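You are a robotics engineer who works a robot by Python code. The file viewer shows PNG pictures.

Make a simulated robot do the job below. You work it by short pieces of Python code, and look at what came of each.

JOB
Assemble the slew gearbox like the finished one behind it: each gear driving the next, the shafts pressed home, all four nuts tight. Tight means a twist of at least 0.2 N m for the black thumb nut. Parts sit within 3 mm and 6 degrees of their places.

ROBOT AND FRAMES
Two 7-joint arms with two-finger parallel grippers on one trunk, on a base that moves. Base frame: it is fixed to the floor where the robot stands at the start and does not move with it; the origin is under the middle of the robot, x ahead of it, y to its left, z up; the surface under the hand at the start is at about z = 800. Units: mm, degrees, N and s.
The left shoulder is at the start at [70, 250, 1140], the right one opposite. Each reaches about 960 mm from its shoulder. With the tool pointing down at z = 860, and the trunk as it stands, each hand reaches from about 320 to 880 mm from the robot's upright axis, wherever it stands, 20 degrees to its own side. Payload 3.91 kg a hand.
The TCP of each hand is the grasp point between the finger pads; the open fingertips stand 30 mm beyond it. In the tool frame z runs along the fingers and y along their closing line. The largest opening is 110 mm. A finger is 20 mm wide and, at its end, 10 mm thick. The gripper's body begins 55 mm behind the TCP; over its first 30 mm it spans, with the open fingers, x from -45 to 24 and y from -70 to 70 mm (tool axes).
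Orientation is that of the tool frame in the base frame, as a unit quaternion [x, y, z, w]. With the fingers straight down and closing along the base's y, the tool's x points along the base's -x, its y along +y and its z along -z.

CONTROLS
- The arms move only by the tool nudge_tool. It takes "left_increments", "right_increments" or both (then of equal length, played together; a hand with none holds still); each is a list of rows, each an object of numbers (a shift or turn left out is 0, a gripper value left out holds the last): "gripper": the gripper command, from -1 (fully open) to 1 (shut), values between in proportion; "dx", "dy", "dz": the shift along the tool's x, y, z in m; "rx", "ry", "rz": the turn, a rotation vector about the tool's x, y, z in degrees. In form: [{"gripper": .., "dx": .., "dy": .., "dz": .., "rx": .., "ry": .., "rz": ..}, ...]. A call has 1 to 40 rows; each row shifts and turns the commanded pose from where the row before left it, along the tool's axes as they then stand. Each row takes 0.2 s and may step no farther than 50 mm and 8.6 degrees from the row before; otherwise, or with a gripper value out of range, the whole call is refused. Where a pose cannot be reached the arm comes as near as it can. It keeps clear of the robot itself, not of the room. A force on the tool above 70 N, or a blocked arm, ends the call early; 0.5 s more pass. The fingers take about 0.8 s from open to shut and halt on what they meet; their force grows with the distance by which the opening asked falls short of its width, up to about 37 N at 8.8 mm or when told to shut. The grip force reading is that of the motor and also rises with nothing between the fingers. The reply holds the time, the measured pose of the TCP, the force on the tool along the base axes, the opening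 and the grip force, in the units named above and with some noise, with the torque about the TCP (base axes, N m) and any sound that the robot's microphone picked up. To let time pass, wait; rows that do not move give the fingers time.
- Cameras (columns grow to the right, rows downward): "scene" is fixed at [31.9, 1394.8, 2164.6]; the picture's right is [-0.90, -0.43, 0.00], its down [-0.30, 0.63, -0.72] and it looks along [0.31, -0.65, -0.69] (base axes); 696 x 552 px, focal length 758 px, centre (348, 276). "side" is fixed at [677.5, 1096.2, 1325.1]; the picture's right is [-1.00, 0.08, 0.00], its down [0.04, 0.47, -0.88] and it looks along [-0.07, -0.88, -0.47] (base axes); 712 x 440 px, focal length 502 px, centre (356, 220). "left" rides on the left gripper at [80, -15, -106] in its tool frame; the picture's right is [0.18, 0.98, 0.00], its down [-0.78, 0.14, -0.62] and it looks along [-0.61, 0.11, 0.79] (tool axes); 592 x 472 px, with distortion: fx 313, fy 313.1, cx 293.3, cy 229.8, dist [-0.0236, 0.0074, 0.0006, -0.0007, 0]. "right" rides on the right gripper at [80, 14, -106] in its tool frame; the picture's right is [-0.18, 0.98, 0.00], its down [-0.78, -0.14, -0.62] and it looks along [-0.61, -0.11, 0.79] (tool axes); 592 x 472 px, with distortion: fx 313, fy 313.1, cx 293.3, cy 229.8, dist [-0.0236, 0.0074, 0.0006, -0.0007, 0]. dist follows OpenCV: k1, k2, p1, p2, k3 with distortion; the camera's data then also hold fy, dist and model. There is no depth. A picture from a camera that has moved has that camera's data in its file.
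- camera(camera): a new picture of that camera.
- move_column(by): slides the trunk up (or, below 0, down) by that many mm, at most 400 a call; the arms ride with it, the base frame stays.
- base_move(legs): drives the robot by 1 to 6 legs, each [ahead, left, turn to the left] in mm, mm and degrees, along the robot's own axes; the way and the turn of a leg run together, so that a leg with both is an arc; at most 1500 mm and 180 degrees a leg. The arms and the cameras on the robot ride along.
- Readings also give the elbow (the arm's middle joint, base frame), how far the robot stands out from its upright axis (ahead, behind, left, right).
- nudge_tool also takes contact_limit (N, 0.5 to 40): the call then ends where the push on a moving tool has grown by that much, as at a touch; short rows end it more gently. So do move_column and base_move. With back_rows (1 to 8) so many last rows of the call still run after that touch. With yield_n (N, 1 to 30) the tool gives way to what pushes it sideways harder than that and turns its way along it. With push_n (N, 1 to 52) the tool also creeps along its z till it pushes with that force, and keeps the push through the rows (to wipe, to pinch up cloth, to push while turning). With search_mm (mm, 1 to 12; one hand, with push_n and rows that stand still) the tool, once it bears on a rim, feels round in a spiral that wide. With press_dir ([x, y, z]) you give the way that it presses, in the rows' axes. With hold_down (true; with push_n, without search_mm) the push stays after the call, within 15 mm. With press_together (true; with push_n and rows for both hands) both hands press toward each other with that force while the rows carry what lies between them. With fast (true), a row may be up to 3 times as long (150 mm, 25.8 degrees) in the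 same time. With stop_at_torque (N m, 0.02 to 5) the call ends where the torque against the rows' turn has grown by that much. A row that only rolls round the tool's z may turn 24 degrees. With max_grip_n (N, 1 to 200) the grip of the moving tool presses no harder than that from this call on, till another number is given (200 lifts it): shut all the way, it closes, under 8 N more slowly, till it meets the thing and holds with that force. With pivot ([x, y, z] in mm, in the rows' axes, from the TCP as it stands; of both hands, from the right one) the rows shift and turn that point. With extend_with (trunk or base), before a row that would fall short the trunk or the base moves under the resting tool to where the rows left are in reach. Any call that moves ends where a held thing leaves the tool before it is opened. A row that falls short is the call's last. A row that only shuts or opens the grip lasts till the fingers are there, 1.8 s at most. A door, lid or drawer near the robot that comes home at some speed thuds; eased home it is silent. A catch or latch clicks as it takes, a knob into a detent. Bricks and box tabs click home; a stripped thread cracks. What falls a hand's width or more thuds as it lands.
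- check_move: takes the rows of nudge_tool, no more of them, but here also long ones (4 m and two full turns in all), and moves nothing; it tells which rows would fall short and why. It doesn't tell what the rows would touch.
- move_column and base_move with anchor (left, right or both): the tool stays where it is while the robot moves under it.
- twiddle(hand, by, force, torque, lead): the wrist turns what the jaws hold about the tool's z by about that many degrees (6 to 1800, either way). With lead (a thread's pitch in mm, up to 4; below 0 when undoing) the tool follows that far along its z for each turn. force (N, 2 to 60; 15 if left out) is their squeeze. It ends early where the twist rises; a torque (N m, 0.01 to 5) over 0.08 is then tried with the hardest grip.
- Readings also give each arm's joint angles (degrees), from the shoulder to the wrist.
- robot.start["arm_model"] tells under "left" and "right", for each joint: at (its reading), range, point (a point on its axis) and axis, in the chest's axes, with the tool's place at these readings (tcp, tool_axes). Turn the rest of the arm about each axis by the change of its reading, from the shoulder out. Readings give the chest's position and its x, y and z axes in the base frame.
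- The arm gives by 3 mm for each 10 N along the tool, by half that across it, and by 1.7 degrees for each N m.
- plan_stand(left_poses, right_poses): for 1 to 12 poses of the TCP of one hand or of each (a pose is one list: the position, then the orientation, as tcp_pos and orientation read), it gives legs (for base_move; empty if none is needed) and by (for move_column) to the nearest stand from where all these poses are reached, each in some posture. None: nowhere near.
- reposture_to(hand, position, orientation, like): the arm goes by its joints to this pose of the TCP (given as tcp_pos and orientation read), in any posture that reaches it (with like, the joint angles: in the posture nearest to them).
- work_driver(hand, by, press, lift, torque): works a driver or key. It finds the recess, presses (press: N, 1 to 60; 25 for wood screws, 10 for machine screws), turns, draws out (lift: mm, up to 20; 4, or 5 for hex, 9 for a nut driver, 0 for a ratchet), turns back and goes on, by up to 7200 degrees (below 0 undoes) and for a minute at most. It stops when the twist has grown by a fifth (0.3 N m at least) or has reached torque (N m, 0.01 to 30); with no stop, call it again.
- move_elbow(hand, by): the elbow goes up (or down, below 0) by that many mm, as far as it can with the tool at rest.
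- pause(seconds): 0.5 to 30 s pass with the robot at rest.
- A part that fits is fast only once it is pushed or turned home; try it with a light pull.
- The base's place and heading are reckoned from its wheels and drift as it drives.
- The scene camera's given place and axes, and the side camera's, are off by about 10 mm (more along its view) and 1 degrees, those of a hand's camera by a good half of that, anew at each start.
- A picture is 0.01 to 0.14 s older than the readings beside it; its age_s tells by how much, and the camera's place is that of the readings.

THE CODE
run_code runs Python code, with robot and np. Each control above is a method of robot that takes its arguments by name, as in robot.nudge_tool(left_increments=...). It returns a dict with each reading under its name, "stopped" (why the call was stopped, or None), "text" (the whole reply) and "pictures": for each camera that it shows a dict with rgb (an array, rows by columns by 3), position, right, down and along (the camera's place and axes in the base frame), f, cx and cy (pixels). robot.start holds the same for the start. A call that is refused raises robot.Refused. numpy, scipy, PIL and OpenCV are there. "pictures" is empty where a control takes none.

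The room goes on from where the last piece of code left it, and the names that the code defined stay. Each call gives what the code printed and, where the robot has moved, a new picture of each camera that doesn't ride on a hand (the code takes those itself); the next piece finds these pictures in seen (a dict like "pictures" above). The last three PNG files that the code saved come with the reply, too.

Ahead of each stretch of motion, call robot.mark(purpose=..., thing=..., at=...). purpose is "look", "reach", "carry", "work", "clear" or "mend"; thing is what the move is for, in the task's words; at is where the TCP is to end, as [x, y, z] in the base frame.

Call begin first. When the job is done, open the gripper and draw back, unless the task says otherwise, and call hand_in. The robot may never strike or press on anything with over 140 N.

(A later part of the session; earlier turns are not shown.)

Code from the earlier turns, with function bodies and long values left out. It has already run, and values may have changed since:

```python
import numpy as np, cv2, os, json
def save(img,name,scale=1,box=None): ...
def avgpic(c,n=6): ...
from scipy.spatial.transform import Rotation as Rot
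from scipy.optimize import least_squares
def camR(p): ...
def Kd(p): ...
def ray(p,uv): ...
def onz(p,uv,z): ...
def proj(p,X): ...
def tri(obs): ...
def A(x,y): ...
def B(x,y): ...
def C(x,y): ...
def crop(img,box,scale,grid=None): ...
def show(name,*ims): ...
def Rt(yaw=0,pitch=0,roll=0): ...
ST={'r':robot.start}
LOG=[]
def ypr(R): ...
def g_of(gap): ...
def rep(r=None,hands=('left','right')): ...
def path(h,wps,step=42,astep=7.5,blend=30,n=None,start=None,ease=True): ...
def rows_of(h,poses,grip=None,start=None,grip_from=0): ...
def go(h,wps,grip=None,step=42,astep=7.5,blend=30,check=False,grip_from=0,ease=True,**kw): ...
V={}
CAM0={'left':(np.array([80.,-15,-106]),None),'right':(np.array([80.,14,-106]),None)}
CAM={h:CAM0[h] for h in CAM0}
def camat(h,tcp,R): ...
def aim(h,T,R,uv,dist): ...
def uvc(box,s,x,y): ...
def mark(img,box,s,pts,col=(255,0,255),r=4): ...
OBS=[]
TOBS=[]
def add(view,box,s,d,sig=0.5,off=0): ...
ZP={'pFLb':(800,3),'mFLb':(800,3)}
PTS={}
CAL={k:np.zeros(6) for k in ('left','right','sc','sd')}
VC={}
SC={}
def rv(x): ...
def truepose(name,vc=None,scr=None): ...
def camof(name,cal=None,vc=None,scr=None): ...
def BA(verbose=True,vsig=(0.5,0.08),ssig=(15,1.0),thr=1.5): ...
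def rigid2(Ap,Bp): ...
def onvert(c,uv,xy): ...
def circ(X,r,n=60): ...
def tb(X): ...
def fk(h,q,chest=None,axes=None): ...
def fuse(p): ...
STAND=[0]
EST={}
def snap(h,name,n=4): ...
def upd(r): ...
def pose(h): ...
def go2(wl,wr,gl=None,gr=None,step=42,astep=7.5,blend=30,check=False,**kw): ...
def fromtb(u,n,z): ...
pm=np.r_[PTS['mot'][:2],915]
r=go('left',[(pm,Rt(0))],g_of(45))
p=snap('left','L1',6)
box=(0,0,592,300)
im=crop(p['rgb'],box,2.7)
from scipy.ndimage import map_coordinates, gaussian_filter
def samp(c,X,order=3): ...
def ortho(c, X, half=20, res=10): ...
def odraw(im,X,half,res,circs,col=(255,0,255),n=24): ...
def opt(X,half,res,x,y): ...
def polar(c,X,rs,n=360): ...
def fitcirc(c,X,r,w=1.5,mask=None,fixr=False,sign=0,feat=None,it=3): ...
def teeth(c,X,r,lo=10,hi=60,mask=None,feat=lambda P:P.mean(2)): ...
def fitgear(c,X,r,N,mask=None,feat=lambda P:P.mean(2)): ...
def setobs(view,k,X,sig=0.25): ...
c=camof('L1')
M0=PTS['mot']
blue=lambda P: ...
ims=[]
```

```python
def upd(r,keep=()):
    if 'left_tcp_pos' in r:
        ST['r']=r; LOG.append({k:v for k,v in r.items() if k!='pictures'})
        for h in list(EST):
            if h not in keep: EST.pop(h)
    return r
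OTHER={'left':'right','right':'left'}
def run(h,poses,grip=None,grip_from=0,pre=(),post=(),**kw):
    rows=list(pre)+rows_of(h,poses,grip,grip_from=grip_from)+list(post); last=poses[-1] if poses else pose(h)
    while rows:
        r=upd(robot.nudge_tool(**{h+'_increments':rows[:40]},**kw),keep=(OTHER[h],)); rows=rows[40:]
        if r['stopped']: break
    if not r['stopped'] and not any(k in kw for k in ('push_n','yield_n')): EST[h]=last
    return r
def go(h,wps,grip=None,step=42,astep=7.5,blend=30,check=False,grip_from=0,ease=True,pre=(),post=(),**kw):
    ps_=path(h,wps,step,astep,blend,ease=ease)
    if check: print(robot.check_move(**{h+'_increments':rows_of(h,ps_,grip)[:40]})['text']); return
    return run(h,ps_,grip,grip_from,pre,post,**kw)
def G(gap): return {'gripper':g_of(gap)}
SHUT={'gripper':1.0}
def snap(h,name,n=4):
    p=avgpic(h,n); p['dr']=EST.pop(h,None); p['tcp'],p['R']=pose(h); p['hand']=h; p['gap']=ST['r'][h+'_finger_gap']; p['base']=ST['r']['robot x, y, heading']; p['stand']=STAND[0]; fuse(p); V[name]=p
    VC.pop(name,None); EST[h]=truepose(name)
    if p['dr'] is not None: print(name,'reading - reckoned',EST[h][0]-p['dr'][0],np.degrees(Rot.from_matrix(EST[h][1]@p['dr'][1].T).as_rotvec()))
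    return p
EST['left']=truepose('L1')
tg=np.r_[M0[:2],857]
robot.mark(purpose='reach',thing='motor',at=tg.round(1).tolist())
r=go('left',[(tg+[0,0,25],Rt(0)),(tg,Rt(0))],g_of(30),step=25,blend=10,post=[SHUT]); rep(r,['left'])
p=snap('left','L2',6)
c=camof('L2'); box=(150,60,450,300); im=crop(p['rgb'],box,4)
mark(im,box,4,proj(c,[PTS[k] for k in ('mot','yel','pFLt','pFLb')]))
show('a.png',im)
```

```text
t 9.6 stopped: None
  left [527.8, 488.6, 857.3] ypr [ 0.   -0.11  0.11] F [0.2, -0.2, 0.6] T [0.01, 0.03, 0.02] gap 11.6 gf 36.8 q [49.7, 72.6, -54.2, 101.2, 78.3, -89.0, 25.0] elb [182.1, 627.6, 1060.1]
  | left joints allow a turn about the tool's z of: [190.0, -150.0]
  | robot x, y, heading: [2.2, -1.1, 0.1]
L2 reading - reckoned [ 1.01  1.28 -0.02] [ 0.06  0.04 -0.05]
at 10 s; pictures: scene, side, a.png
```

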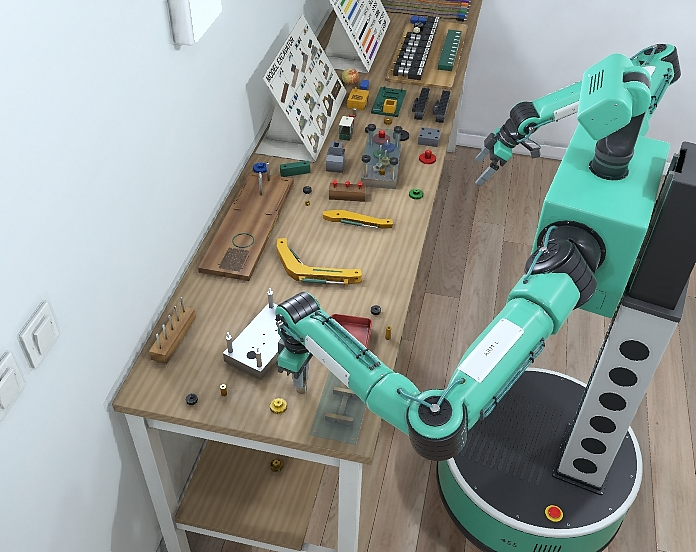

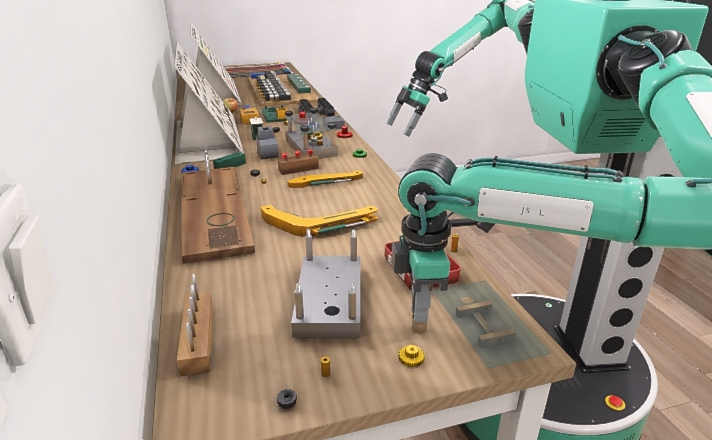

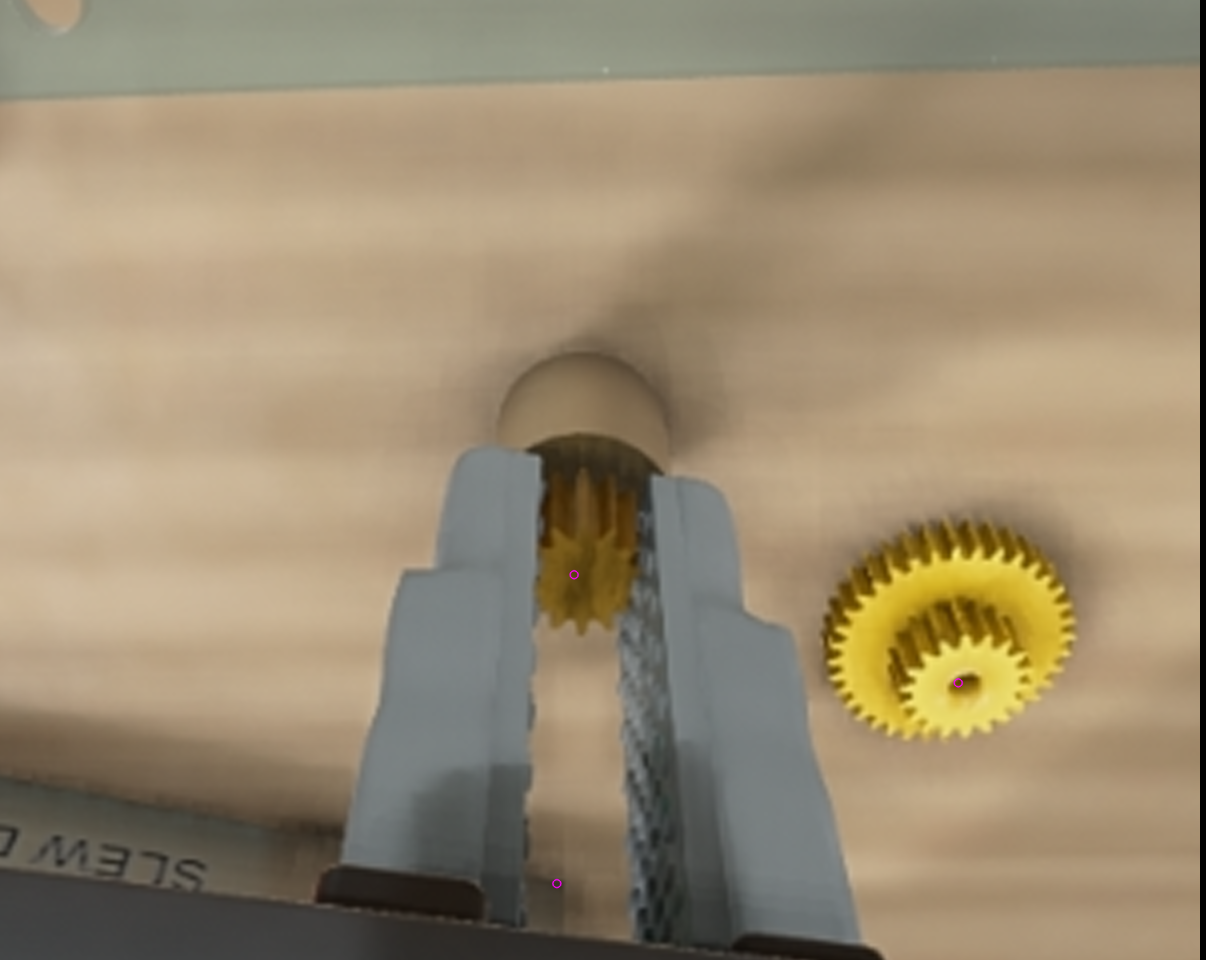

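```python
c=camof('L2')
X,ph,q=fitgear(c,PTS['yel'],9,18); print(X,ph,q); setobs('L2','yel',X,0.2)
X,ph,q=fitgear(c,PTS['yel']-[0,0,9],18,36); print(X,ph,q); setobs('L2','yelw',X,0.2)
for v in ('L0','L1'):
    X,ph,q=fitgear(camof(v),PTS['yel']-[0,0,9],18,36); setobs(v,'yelw',X,0.25)
for v in ('L0','L1','L2'):
    for k in ('cvBR','cvBL'):
        X,rr,e=fitcirc(camof(v),PTS[k],3.5,feat=blue); print(v,k,X,rr,e)
        if e<0.15: setobs(v,k,X,0.3)
TOBS.append(('L2','L2',np.array([10,-11.6/2,30]),np.array(uvc(box,4,541,456)),0.5)); TOBS.append(('L2','L2',np.array([10,11.6/2,30]),np.array(uvc(box,4,650,474)),0.5))
BA(); print(VC['L2'],VC['L1'])
c=camof('L2'); tcp,R=truepose('L2')
X,ph,q=fitgear(c,PTS['mot']+[0,1,0],7,14,mask=lambda a:((a<50)|(a>310)|((a>130)&(a<230)))*1.); print(X,ph,q,R.T@(X-tcp))
Y=fitcirc(c,[X[0],X[1],798.5],12,sign=1,mask=lambda a:(a>120)&(a<255),fixr=True); print(Y,R.T@(Y[0]-tcp))
EST['left']=(tcp,R)
mh=PTS['mh'].copy(); tg=np.r_[mh[:2],915]
robot.mark(purpose='carry',thing='motor',at=[*mh[:2].round(1).tolist(),861])
r=go('left',[(tcp+[0,0,100],None),(tg+[-5,0,50],Rt(0)),(tg,Rt(0))],step=35,blend=45); rep(r,['left'])
p=snap('left','L3',6)
c=camof('L3'); box=(0,0,450,300); im=crop(p['rgb'],box,3.5)
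mark(im,box,3.5,proj(c,[PTS[k] for k in ('h1','h2','h3','h4','h5','mh','pFLt','pFLb','stFL','stBL','pFRt','pFRb','stFR','sp3')]))
show('a.png',im)
```

```text
[550.44 552.35 814.94] 0.9870032994736264 0.5275682911282222
[549.98 552.1  805.94] -1.8212847656059086 0.518027709096673
L0 cvBR [477.77 423.16 817.06] 3.2924957743415866 0.13277608574740682
L0 cvBL [444.18 582.67 816.08] 3.0355032471735095 0.14266351126879748
L1 cvBR [477.83 423.18 817.06] 3.1816118406267453 0.07663305320210416
L1 cvBL [444.14 582.51 816.08] 2.856508357257447 0.21792773954984757
L2 cvBR [478.73 425.   817.06] 2.9851243891076336 0.0974922995226426
L2 cvBL [444.98 584.   816.08] 2.388262498202898 0.18171763533995974
cost 65.2 n 420
{'left': array([ 2.4 , -0.83,  1.74,  0.65,  0.14,  0.21]), 'right': array([-4.28,  1.32,  4.36,  0.48,  0.15,  0.07]), 'sc': array([-12.97,   4.58,  -9.42,  -0.  ,  -1.14,   0.43]), 'sd': array([ 0.28, -0.65, -4.71, -0.2 , -0.26,  0.07])}
{}
[-0.35 -0.97  0.15 -0.02  0.01  0.  ] [ 0.27  0.42  0.33 -0.   -0.02  0.01]
[526.61 489.35 837.61] -9.843854439489837 0.14755833242224065 [ 0.25  0.63 19.53]
(array([527.06, 488.65, 798.5 ]), 12, 0.04272396975989601) [-0.23 -0.1  58.64]
t 12.0 stopped: None
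  left [662.2, 470.9, 913.5] ypr [ 0.   -0.11  0.11] F [0.0, 0.6, -0.6] T [0.01, 0.03, 0.03] gap 11.6 gf 36.8 q [65.1, 52.8, -54.7, 76.2, 71.7, -100.3, 17.1] elb [305.4, 557.5, 1043.4]
  | left joints allow a turn about the tool's z of: [190.0, -160.0]
  | robot x, y, heading: [2.2, -1.1, 0.1]
L3 reading - reckoned [ 0.28  0.61 -1.89] [ 0.05 -0.01  0.03]
at 12 s; pictures: scene, side, a.png
```

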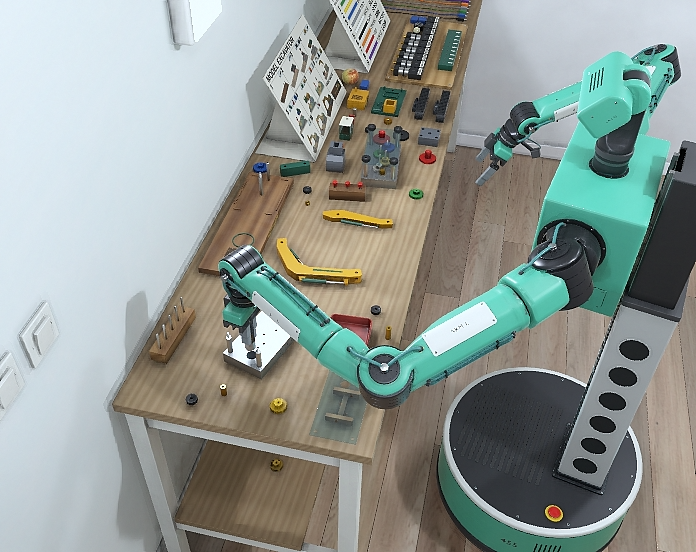

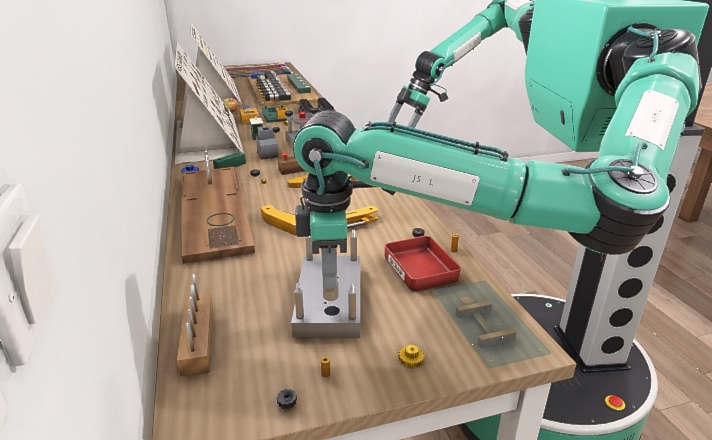

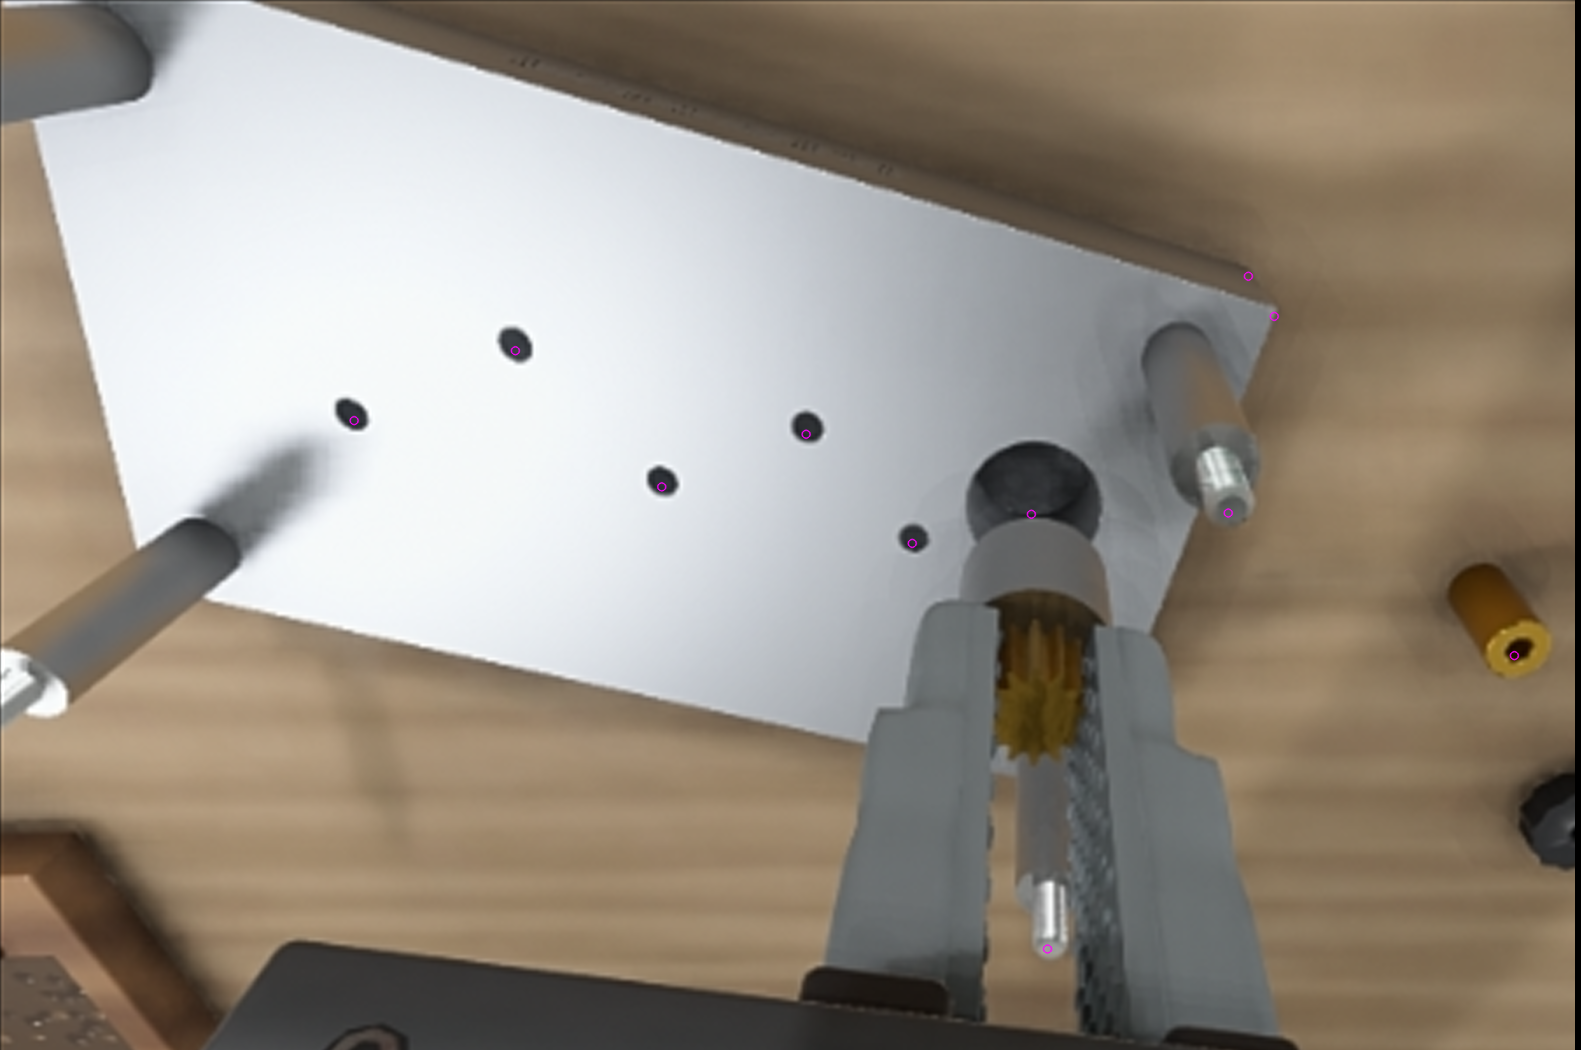

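```python
import inspect
CON=[] # (names, function(list of points)->residual array)
def BA(verbose=True,vsig=(0.55,0.06),ssig=(15,1.0),thr=1.5):
    cnt={}
    for o in OBS: cnt[o[1]]=cnt.get(o[1],0)+1
    cn={k for c_ in CON for k in c_[0]}
    names=sorted(k for k in cnt if cnt[k]>=2 or k in ZP or (k in cn and k in PTS)); obs=[o for o in OBS if o[1] in names]
    views=sorted({o[0] for o in obs}|{o[0] for o in TOBS}); hv=[v for v in views if 'hand' in V[v]]
    stands=sorted({V[v]['stand'] for v in hv}-{0}); cams=['left','right','sc','sd']
    for k in names:
        if k not in PTS:
            oo=[(camof(o[0]),o[2]) for o in obs if o[1]==k]
            PTS[k]=tri(oo)[0] if len(oo)>1 else onz(oo[0][0],oo[0][1],ZP[k][0])
    x0=np.concatenate([CAL[c] for c in cams]+[VC.get(v,np.zeros(6)) for v in hv]+[SC.get(s,np.zeros(3)) for s in stands]+[PTS[k] for k in names])
    idx={k:i for i,k in enumerate(names)}; oV=24; oS=oV+6*len(hv); oP=oS+3*len(stands)
    def cols_view(v):
        if v in hv:
            c=list(range(6*cams.index(V[v]['hand']),6*cams.index(V[v]['hand'])+6))+list(range(oV+6*hv.index(v),oV+6*hv.index(v)+6))
            if V[v]['stand'] in stands: c+=list(range(oS+3*stands.index(V[v]['stand']),oS+3*stands.index(V[v]['stand'])+3))
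            return c
        i=2 if V[v]['f']>700 else 3; return list(range(6*i,6*i+6))
    cp=lambda k:list(range(oP+3*idx[k],oP+3*idx[k]+3))
    byv={v:([idx[o[1]] for o in obs if o[0]==v],np.array([o[2] for o in obs if o[0]==v]).reshape(-1,2),np.array([o[3] for o in obs if o[0]==v])) for v in views}
    con=[c_ for c_ in CON if all(k in idx for k in c_[0])]
    def unp(x):
        cal={c:x[6*i:6*i+6] for i,c in enumerate(cams)}
        vc={v:x[oV+6*i:oV+6*i+6] for i,v in enumerate(hv)}
        s={v:x[oS+3*i:oS+3*i+3] for i,v in enumerate(stands)}; s[0]=np.zeros(3)
        return cal,vc,s,x[oP:].reshape(-1,3)
    def f(x,sp=None):
        cal,vc,s,X=unp(x); res=[]; cs={}
        for v in views:
            cs[v]=camof(v,cal,vc.get(v),s.get(V[v].get('stand',0))); i,uv,sg=byv[v]
            if len(i):
                res.append(((proj(cs[v],X[i])-uv)/sg[:,None]).ravel())
                if sp is not None:
                    for j in i: sp+= [cols_view(v)+cp(names[j])]*2
        for v,hvw,tp,uv,sg in TOBS:
            tcp,R=truepose(hvw,vc.get(hvw),s.get(V[hvw]['stand'])); res.append((proj(cs[v],tcp+R@tp)[0]-uv)/sg)
            if sp is not None: sp+=[cols_view(v)+cols_view(hvw)]*2
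        res.append(x[:24]/np.r_[[4,4,4,.5,.5,.5]*2,[12,12,12,1,1,1]*2]); res.append(x[oV:oS]/np.tile(np.repeat(vsig,3),len(hv))); res.append(x[oS:oP]/np.tile([ssig[0],ssig[0],ssig[1]],len(stands)))
        if sp is not None: sp+=[[j] for j in range(oP)]
        for k,(z,sg) in ZP.items():
            if k in idx:
                res.append([(X[idx[k],2]-z)/sg])
                if sp is not None: sp.append(cp(k))
        for ks,fn in con:
            e=np.atleast_1d(fn(*[X[idx[k]] for k in ks])); res.append(e)
            if sp is not None: sp+=[sum([cp(k) for k in ks],[])]*len(e)
        return np.concatenate(res)
    sp=[]; f0=f(x0,sp); S=np.zeros((len(f0),len(x0)),bool)
    for i,cc in enumerate(sp): S[i,cc]=True
    groups=[]
    for j in range(len(x0)):
        for g in groups:
            if not (g[1]&S[:,j]).any(): g[0].append(j); g[1]|=S[:,j]; break
        else: groups.append([[j],S[:,j].copy()])
    def jac(x):
        f1=f(x); J=np.zeros(S.shape)
        for g,_ in groups:
            d=x.copy(); d[g]+=1e-4; df=(f(d)-f1)/1e-4
            for j in g: J[S[:,j],j]=df[S[:,j]]
        return J
    x=x0
    for it in range(8):
        e=f(x); J=jac(x); w=(1+(e/2)**2)**-.25; Jw=J*w[:,None]
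        H=Jw.T@Jw+1e-6*np.eye(len(x)); dx=-np.linalg.solve(H,Jw.T@(e*w)); x=x+dx
        if np.abs(dx).max()<0.01: break
    cal,vc,s,X=unp(x); CAL.update({k:v.copy() for k,v in cal.items()}); VC.update({k:v.copy() for k,v in vc.items()}); SC.update({k:v.copy() for k,v in s.items()}); PTS.update({k:X[i].copy() for k,i in idx.items()})
    for h in ('left','right'): CAM[h]=(CAM0[h][0]+CAL[h][:3],rv(CAL[h][3:])@CAM0[h][1])
    if verbose:
        sd_=np.sqrt(np.diag(np.linalg.inv(H)))
        print('cost',round(float((f(x)**2).sum()/2),1),'n',len(f0),'L',CAL['left'],sd_[:6],'R',CAL['right'],sd_[6:12],{k:v for k,v in SC.items() if k})
        for o in obs:
            e=proj(camof(o[0]),PTS[o[1]])[0]-o[2]
            if np.linalg.norm(e)>max(thr,3*o[3]): print('  big',o[0],o[1],e)
HS=['mh','h1','h2','h3','h4','h5']
for k in HS[1:]+['pFLt','pFRt','pBLt']: CON.append(((k,'mh'),lambda a,b:(a[2]-b[2])/0.05))
for k in ('stFR','stBL','stBR'): CON.append(((k,'stFL'),lambda a,b:(a[2]-b[2])/0.2))
for k in ('cvBL','cvFL','cvFR','cvBig'): CON.append(((k,'cvBR'),lambda a,b:(a[2]-b[2])/0.2))
for a_,b_ in (('pFLt','pFLb'),('pFRt','pFRb'),('mFLt','mFLb'),('yel','yelw')): CON.append(((a_,b_),lambda a,b:(a[:2]-b[:2])/0.1))
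for k in ('pFRb','mFLb'): CON.append(((k,'pFLb'),lambda a,b:(a[2]-b[2])/0.3))
CON.append((('mFLt','pFLt'),lambda a,b:(a[2]-b[2])/0.3))
ZP={'pFLb':(800,3)}
add('L3',box,3.5,dict(h1=(913,538),h2=(807,426),h3=(662,480),h4=(515,344),h5=(351,414),pFLt=(1278,308),stFL=(1231,510),stBL=(1050,946),sp3=(1519,650)),0.35)
BA(False)
def holes(v,ks=('h1','h2','h3','h4','h5'),pr=True,sig=0.12):
    for k in ks:
        X,rr,e=fitcirc(camof(v),PTS[k],2.6,w=1.4,sign=1)
        if pr: print(v,k,X-PTS[k],round(rr,2),round(e,3))
        if e<0.1 and abs(rr-2.6)<.6: setobs(v,k,X,sig)
holes('L3'); holes('L0',('h1','h2','h3'),sig=0.2); holes('L1',('h4',),sig=0.2)
X,rr,e=fitcirc(camof('L3'),PTS['mh'],12.4,sign=1,mask=lambda a:(a>75)&(a<290)); print(X,rr,e); setobs('L3','mh',X,0.15)
X,rr,e=fitcirc(camof('L0'),PTS['mh'],12.4,sign=1); print(X,rr,e); setobs('L0','mh',X,0.2)
BA(); print(VC['L3']); print([PTS[k] for k in HS],[round(np.linalg.norm(PTS[a]-PTS[b]),2) for a,b in zip(HS,HS[1:])],PTS['pFLb'],PTS['mot'],PTS['yel'],PTS['yelw'])
tcp,R=truepose('L3'); c=camof('L3')
t2_,R2_=truepose('L2'); 
for zt in (57.5,58.5,59.5):
    Y=fitcirc(c,tcp+R@[0,0,zt],12,sign=1,feat=lambda P:-P.mean(2),mask=lambda a:(a>135)&(a<240),fixr=True); print(zt,Y,R.T@(Y[0]-tcp))
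print(tcp,ypr(R),t2_)
```

```text
L3 h1 [-0.03 -0.01  0.  ] 2.67 0.022
L3 h2 [0.08 0.01 0.  ] 2.66 0.028
L3 h3 [ 0.12 -0.    0.  ] 2.67 0.034
L3 h4 [0.04 0.03 0.  ] 2.7 0.041
L3 h5 [0.03 0.04 0.  ] 2.7 0.035
L0 h1 [-0.1   0.16  0.  ] 2.35 0.096
L0 h2 [0.2  0.09 0.  ] 2.52 0.088
L0 h3 [ 0.14 -0.14  0.  ] 2.36 0.059
L1 h4 [-0.08 -0.09  0.  ] 2.57 0.076
[660.83 469.61 828.63] 12.28443632798927 0.036903123093645865
[660.85 469.64 828.63] 12.248037882572408 0.1033793144973213
cost 85.9 n 470 L [ 2.3  -0.43  1.77  0.6   0.26  0.29] [0.4  0.43 0.45 0.15 0.14 0.1 ] R [-4.29  1.25  4.36  0.48  0.13  0.07] [0.45 0.42 0.48 0.16 0.13 0.11] {}
[ 0.51 -0.17 -0.08 -0.   -0.02 -0.01]
[array([660.86, 469.57, 828.55]), array([670.52, 448.86, 828.55]), array([653.32, 428.36, 828.55]), array([667.72, 403.33, 828.55]), array([648.01, 379.73, 828.55]), array([664.98, 350.45, 828.55])] [np.float64(22.86), np.float64(26.76), np.float64(28.88), np.float64(30.74), np.float64(33.85)] [619.98 502.3  800.52] [526.35 488.91 838.22] [549.77 551.17 815.49] [549.76 551.18 805.92]
57.5 (array([662.64, 469.98, 855.53]), 12, 0.046107797470562914) [ 0.19 -0.22 57.5 ]
58.5 (array([663.07, 470.05, 854.53]), 12, 0.0427450429506937) [-0.23 -0.15 58.5 ]
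59.5 (array([663.5 , 470.12, 853.53]), 12, 0.03966960409879894) [-0.66 -0.08 59.5 ]
[662.81 470.15 913.03] [0.02 0.03 0.05] [526.66 488.57 857.35]
at 12 s; pictures: none, as the robot has not moved
```

```python
for (a_,b_),d_ in zip(zip(HS,HS[1:]),(23,27,29,31,34)): CON.append(((a_,b_),lambda a,b,d=d_:(np.linalg.norm(a-b)-d)/0.08))
BA(); print([PTS[k] for k in HS],[round(np.linalg.norm(PTS[a]-PTS[b]),2) for a,b in zip(HS,HS[1:])],PTS['pFLb'],PTS['mot'],PTS['yel'],PTS['yelw'])
tcp,R=truepose('L3'); c=camof('L3'); t2_,R2_=truepose('L2'); zt=t2_[2]-(PTS['yelw'][2]-7); print(zt)
Y=fitcirc(c,tcp+R@[0,0,zt],12,sign=1,feat=lambda P:-P.mean(2),mask=lambda a:(a>135)&(a<240),fixr=True); off=R.T@(Y[0]-tcp); print(off)
EST['left']=(tcp,R); Rg=Rt(0)
tg=PTS['mh']-Rg@off; print(tg)
r=go('left',[(tg+[0,0,12],Rg),(tg+[0,0,4],Rg)],step=20,blend=3); rep(r,['left'])
r=go('left',[(tg+[0,0,-27],Rg)],step=4,ease=False,contact_limit=5); rep(r,['left'])
```

```text
cost 88.0 n 475 L [ 2.45 -0.41  1.64  0.62  0.27  0.28] [0.39 0.4  0.45 0.15 0.13 0.09] R [-4.21  1.22  4.44  0.51  0.11  0.06] [0.45 0.42 0.47 0.16 0.13 0.11] {}
[array([661.42, 469.62, 828.  ]), array([671.18, 448.81, 827.99]), array([653.82, 428.19, 828.01]), array([668.34, 403.09, 828.  ]), array([648.5 , 379.35, 828.  ]), array([665.55, 349.93, 828.  ])] [np.float64(22.98), np.float64(26.95), np.float64(29.0), np.float64(30.94), np.float64(34.0)] [620.38 502.43 799.99] [526.46 488.98 837.79] [549.94 551.4  815.07] [549.94 551.41 805.48]
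58.681801577817396
[-0.3  -0.12 58.68]
[661.12 469.75 886.68]
t 12.9 stopped: None
  left [659.7, 469.3, 891.1] ypr [ 0.   -0.11  0.11] F [-0.7, -0.5, -1.0] T [-0.01, 0.0, 0.0] gap 11.6 gf 37.0 q [63.0, 53.0, -54.9, 76.5, 71.2, -98.3, 17.1] elb [300.5, 561.2, 1033.5]
  | left joints allow a turn about the tool's z of: [190.0, -160.0]
  | robot x, y, heading: [2.2, -1.1, 0.1]
t 14.2 stopped: stopped in row 4 (left hand): the force on the tool changed by as much as was asked; the commanded pose now lies on the row's line, as far along as the tool got
  left [661.5, 470.4, 886.0] ypr [-0.    0.23  0.23] F [1.7, -0.8, -0.5] T [-0.01, -0.1, 0.02] gap 11.6 gf 37.4 q [62.3, 52.9, -54.8, 76.5, 70.9, -97.5, 17.1] elb [301.3, 561.3, 1032.5]
  | left joints allow a turn about the tool's z of: [190.0, -160.0]
  | robot x, y, heading: [2.2, -1.1, 0.1]
  | stopped in row 4 (left hand): the force on the tool changed by as much as was asked; the commanded pose now lies on the row's line, as far along as the tool got
at 14 s; pictures: scene, side
```

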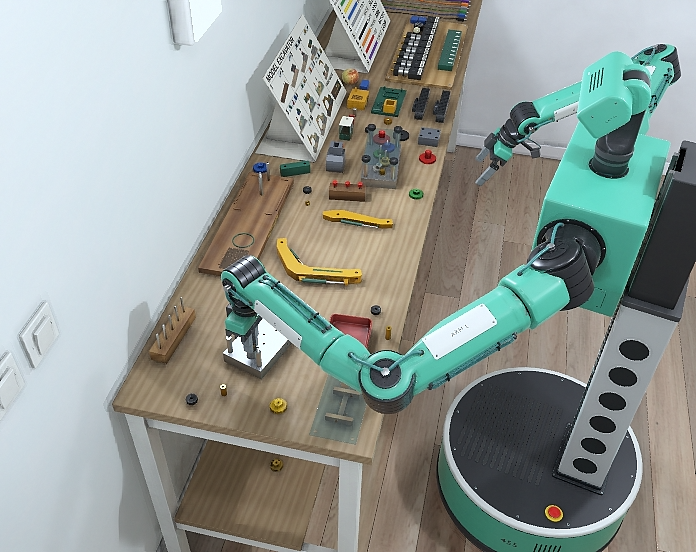

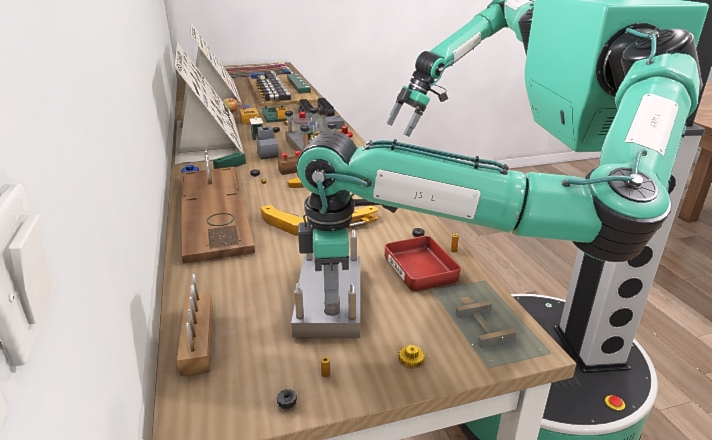

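```python
def solveview(v,vsig=(1.0,0.08)):
    oo=[o for o in OBS if o[0]==v and o[1] in PTS]; X=np.array([PTS[o[1]] for o in oo]); uv=np.array([o[2] for o in oo]); sg=np.array([o[3] for o in oo])
    f=lambda d:np.r_[((proj(camof(v,vc=d),X)-uv)/sg[:,None]).ravel(),d/np.repeat(vsig,3)]
    s=least_squares(f,VC.get(v,np.zeros(6)),loss='soft_l1',f_scale=2.); VC[v]=s.x; EST[V[v]['hand']]=truepose(v)
    return s.x,np.abs((proj(camof(v),X)-uv)).max()
def darkblob(c,X,r=2.65,search=3.5):
    im=ortho(c,X,search+r+2,6).astype(np.float32).mean(2); g=(np.arange(im.shape[0])+.5)/6-(search+r+2)
    k=np.hypot(*np.meshgrid(*[np.arange(-int((r+1.5)*6),int((r+1.5)*6)+1)/6]*2)); T=np.clip((k-r)*2,-1,1).astype(np.float32)
    m=cv2.matchTemplate(im,T,cv2.TM_CCOEFF_NORMED); _,mx,_,loc=cv2.minMaxLoc(m); o=T.shape[0]//2
    return np.array([X[0]-g[loc[1]+o],X[1]-g[loc[0]+o],X[2]]),mx
def byholes(v,ks=('h1','h2','h3','h4','h5'),pr=True):
    c=camof(v); got=[]
    for k in ks:
        uv=proj(c,PTS[k])[0]
        if not(6<uv[0]<586 and 6<uv[1]<290): continue
        X,q=darkblob(c,PTS[k])
        if q<0.8: continue
        X,rr,e=fitcirc(c,X,2.65,w=1.2,sign=1)
        if e<0.09 and abs(rr-2.68)<.2: setobs(v,k,X,0.12); got.append(k)
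    if got:
        d,e=solveview(v)
        if pr: print(v,got,'corr',d,'max px',round(e,2),'tcp',EST[V[v]['hand']][0],ypr(EST[V[v]['hand']][1]))
    else: print(v,'no holes found')
    return got
p=snap('left','L4',6); byholes('L4')
tcp,R=truepose('L4'); c=camof('L4'); print('bottom',tcp+R@off,'hole',PTS['mh'])
box=(230,110,360,240); im=crop(p['rgb'],box,7); mark(im,box,7,proj(c,circ(PTS['mh'],12.35,30)),r=2); show('a.png',im)
```

```text
L4 ['h1', 'h2', 'h3', 'h4', 'h5'] corr [ 0.29 -0.58  0.16  0.02 -0.    0.05] max px 0.08 tcp [660.65 469.6  885.67] [0.03 0.27 0.12]
bottom [661.23 469.6  826.99] hole [661.42 469.62 828.  ]
at 14 s; pictures: a.png
```

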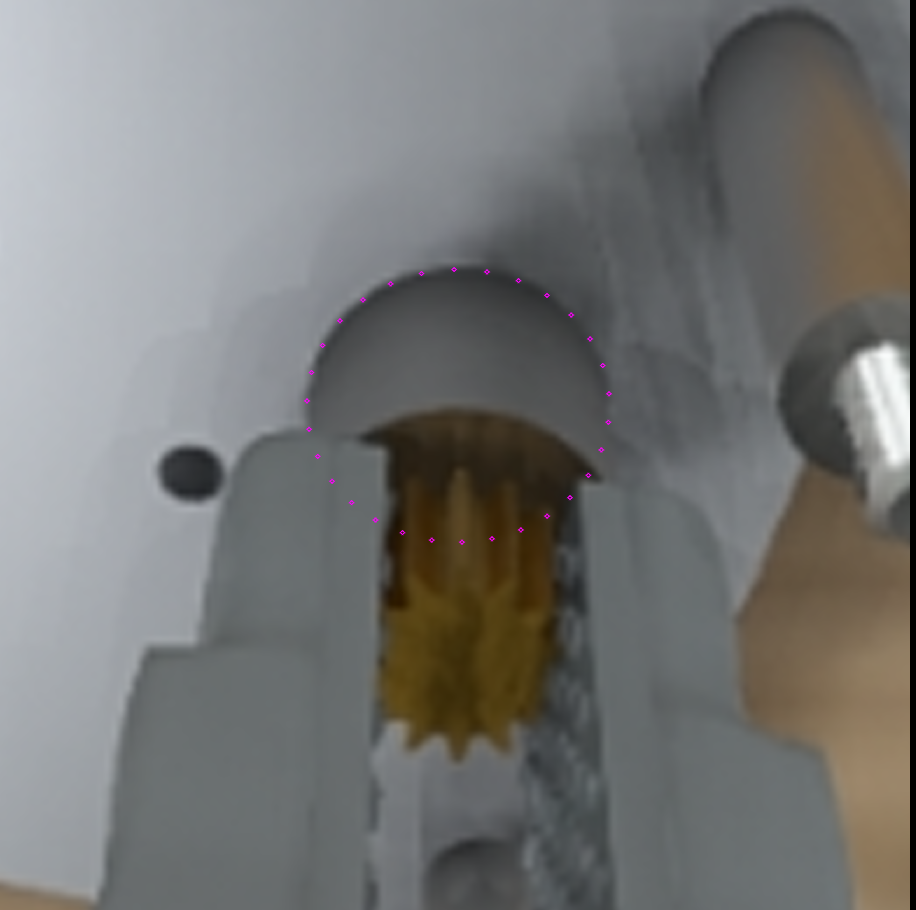

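```python
def rel(h,ds,grip=None,pre=(),post=(),**kw):
    """rows of base-frame shifts (mm), orientation kept"""
    p,R=pose(h); poses=[]
    for d in ds: p=p+np.array(d,float); poses.append((p,R))
    return run(h,poses,grip,0,pre,post,**kw)
r=rel('left',[(0.7,0,-1)]+[(0,0,-4)]*6+[(0,0,-1)],contact_limit=8); rep(r,['left'])
p=snap('left','L5',4); byholes('L5')
box=(200,110,390,260); im=crop(p['rgb'],box,5); show('a.png',im)
```

```text
t 16.1 stopped: None
  left [661.2, 468.5, 860.7] ypr [-0.    0.23  0.11] F [1.7, -0.1, 1.1] T [-0.06, -0.04, 0.0] gap 11.6 gf 37.1 q [60.4, 52.5, -55.0, 75.5, 70.2, -95.2, 16.6] elb [299.2, 555.3, 1020.7]
  | left joints allow a turn about the tool's z of: [190.0, -160.0]
  | robot x, y, heading: [2.2, -1.1, 0.1]
L5 reading - reckoned [-0.66 -0.73  0.72] [-0.12  0.01 -0.01]
L5 ['h1', 'h2', 'h3', 'h4', 'h5'] corr [ 0.13  0.81  0.91  0.1  -0.01  0.02] max px 0.16 tcp [660.82 469.68 861.29] [0.03 0.27 0.1 ]
at 16 s; pictures: scene, side, a.png
```

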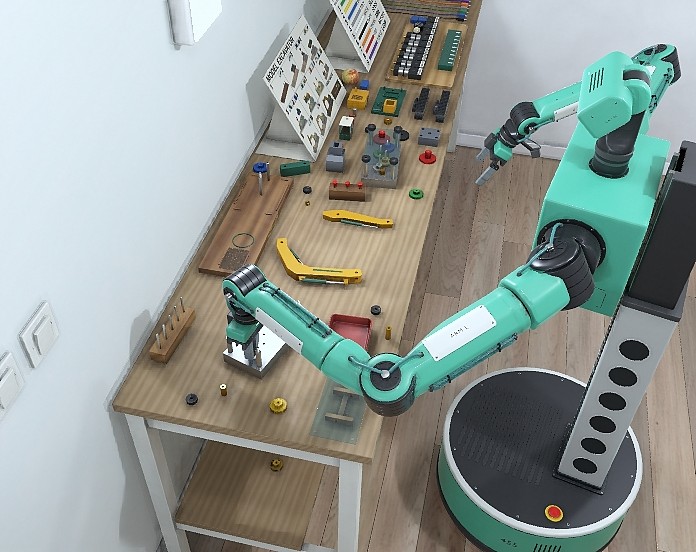

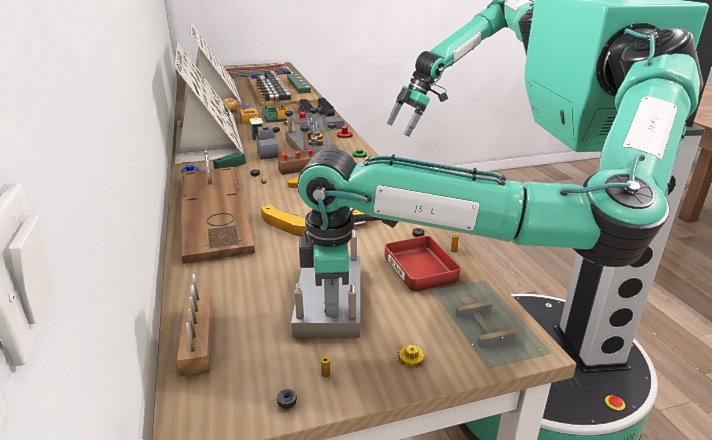

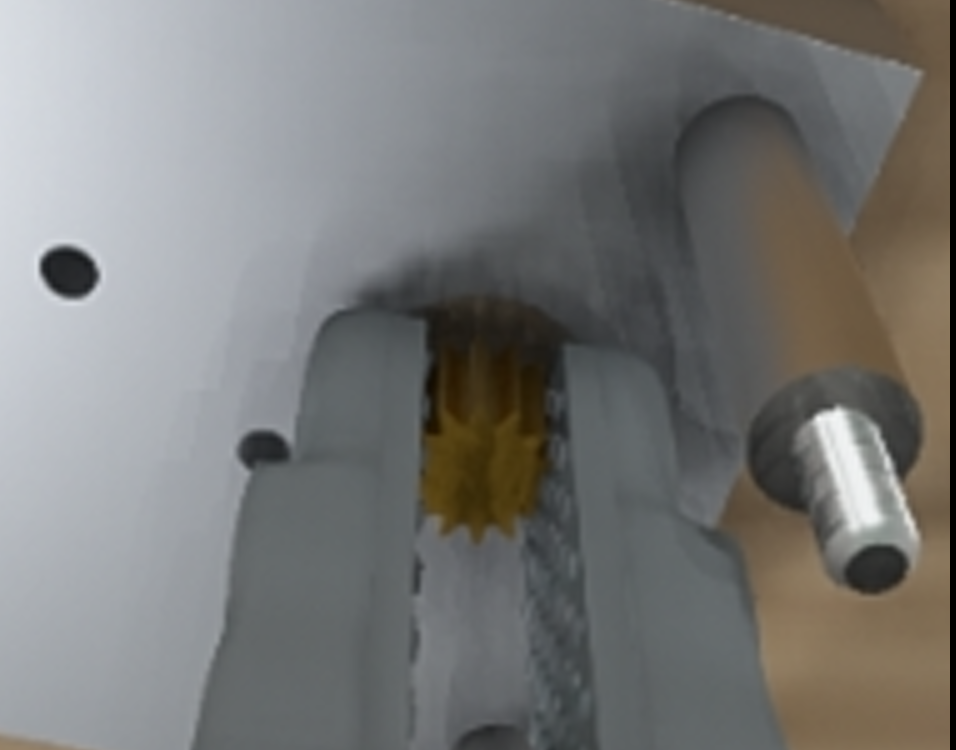

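```python
r=rel('left',[(0,0,-1)]*3,contact_limit=6); rep(r,['left'])
p0,R=pose('left')
robot.mark(purpose='clear',thing='motor',at=(p0+[0,0,75]).round(1).tolist())
r=go('left',[(p0+[0,0,75],Rt(0))],step=30,pre=[G(26)]); rep(r,['left'])
p=snap('left','L6',6); byholes('L6')
c=camof('L6'); X,ph,q=fitgear(c,np.r_[PTS['mh'][:2],842],7,14); print(X,ph,q,PTS['mh'])
box=(0,0,450,300); show('a.png',crop(p['rgb'],box,2.5))
```

```text
t 17.6 stopped: stopped in row 3 (left hand): the force on the tool changed by as much as was asked; the commanded pose now lies on the row's line, as far along as the tool got
  left [661.2, 468.6, 860.7] ypr [-0.    0.11  0.11] F [1.8, -0.4, -0.5] T [-0.02, -0.06, 0.04] gap 11.6 gf 37.3 q [60.3, 52.4, -55.0, 75.5, 70.1, -95.3, 16.6] elb [299.2, 555.3, 1020.7]
  | left joints allow a turn about the tool's z of: [190.0, -160.0]
  | robot x, y, heading: [2.2, -1.1, 0.1]
  | stopped in row 3 (left hand): the force on the tool changed by as much as was asked; the commanded pose now lies on the row's line, as far along as the tool got
t 19.4 stopped: None
  left [660.6, 469.7, 933.3] ypr [-0.    0.11  0.11] F [0.3, 0.1, -1.2] T [0.02, -0.02, -0.02] gap 25.7 gf 0.1 q [65.8, 52.9, -52.8, 77.2, 71.6, -103.0, 17.4] elb [305.6, 558.1, 1047.6]
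  | left joints allow a turn about the tool's z of: [190.0, -160.0]
  | robot x, y, heading: [2.2, -1.1, 0.1]
L6 reading - reckoned [-1.15  1.31 -1.78] [ 0.02 -0.1  -0.02]
L6 ['h1', 'h2', 'h3', 'h4', 'h5'] corr [-0.02  0.06  0.78 -0.01 -0.    0.02] max px 0.09 tcp [660.03 469.96 934.71] [0.   0.1  0.01]
[660.76 469.75 842.  ] 9.807229636894334 0.4596056313371518 [661.42 469.62 828.  ]
at 19 s; pictures: scene, side, a.png
```

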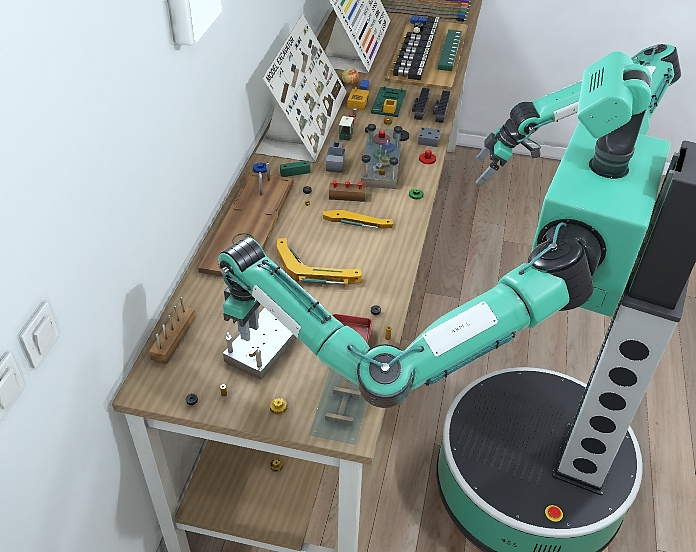

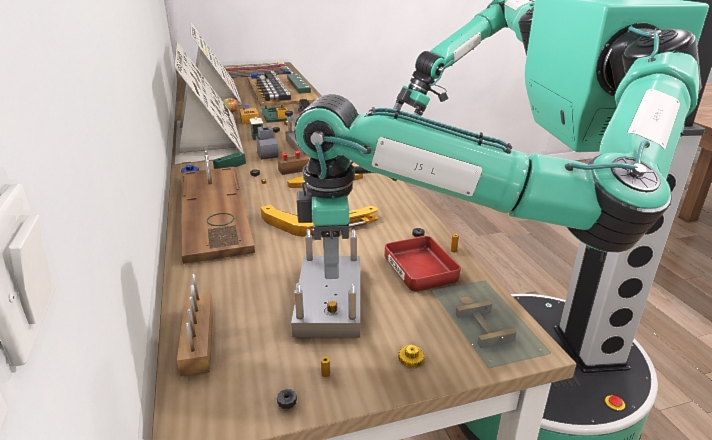

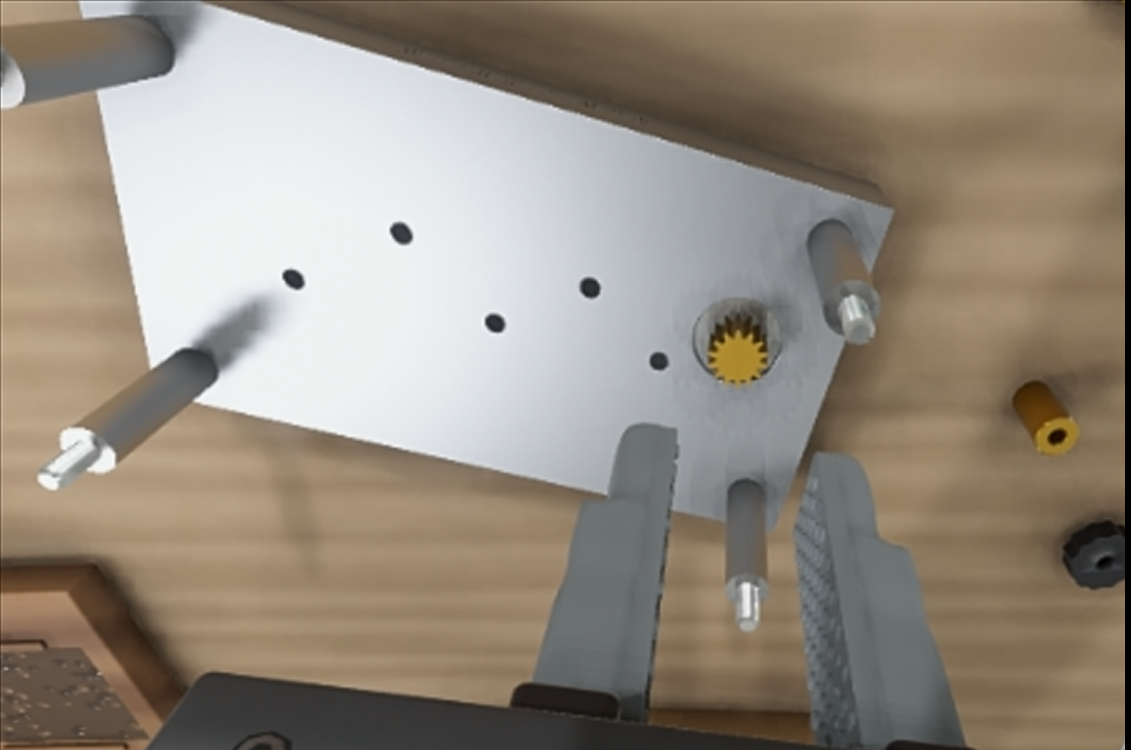

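```python
add('L6',(0,0),2.5,dict(stFL=(859,329),stBL=(748,625),stBR=(49,481),pFLt=(894,210),sp3=(1057,436),nut1=(1103,561)),0.4)
add('L5',(200,110),5,dict(stFL=(875,567),pFLt=(922,73)),0.25)
add('L3',(0,0),3.5,dict(stFL=(1231,510)),0.3)
BA()
robot.mark(purpose='reach',thing='shaft 1',at=[*PTS['s1'][:2].round(1).tolist(),885])
r=upd(robot.move_column(by=100)); 
r=upd(robot.base_move(legs=[[132,28,0]])); STAND[0]=1; rep(r); print(r['chest position'],r['stands out'])
p=snap('left','L7',6)
c=camof('L7'); box=(0,0,592,300); im=crop(p['rgb'],box,2.7)
mark(im,box,2.7,proj(c,[PTS[k] for k in ('s1','s2','s3','s4','s5','r1','r2','r3','r4','r5','stBL','stBR','nut1','pBLt')]))
show('a.png',im)
```

```text
cost 107.8 n 539 L [ 2.33 -0.57  1.49  0.57  0.22  0.21] [0.36 0.34 0.43 0.13 0.1  0.08] R [-4.27  1.17  4.44  0.48  0.1   0.06] [0.44 0.42 0.47 0.15 0.13 0.11] {}
t 22.9 stopped: None
  left [790.4, 496.9, 1032.8] ypr [ 0.11 -0.23  0.  ] F [0.1, -0.7, 0.0] T [0.04, 0.02, -0.01] gap 25.7 gf 0.1 q [65.5, 52.7, -52.7, 77.0, 71.5, -102.9, 17.3] elb [438.4, 587.5, 1151.3]
  right [534.0, -414.7, 949.8] ypr [17.73 28.28  0.28] F [-0.2, -0.2, 1.0] T [0.01, -0.01, 0.0] gap 110.1 gf 0.1 q [69.1, 100.4, -95.6, 131.9, -117.0, 41.3, -156.6] elb [154.6, -618.4, 1259.5]
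  | robot x, y, heading: [131.4, 27.7, -0.1]
[135.1, 27.4, 1243.0] [712.0, 290.0, 639.0, 719.0]
at 23 s; pictures: scene, side, a.png
```

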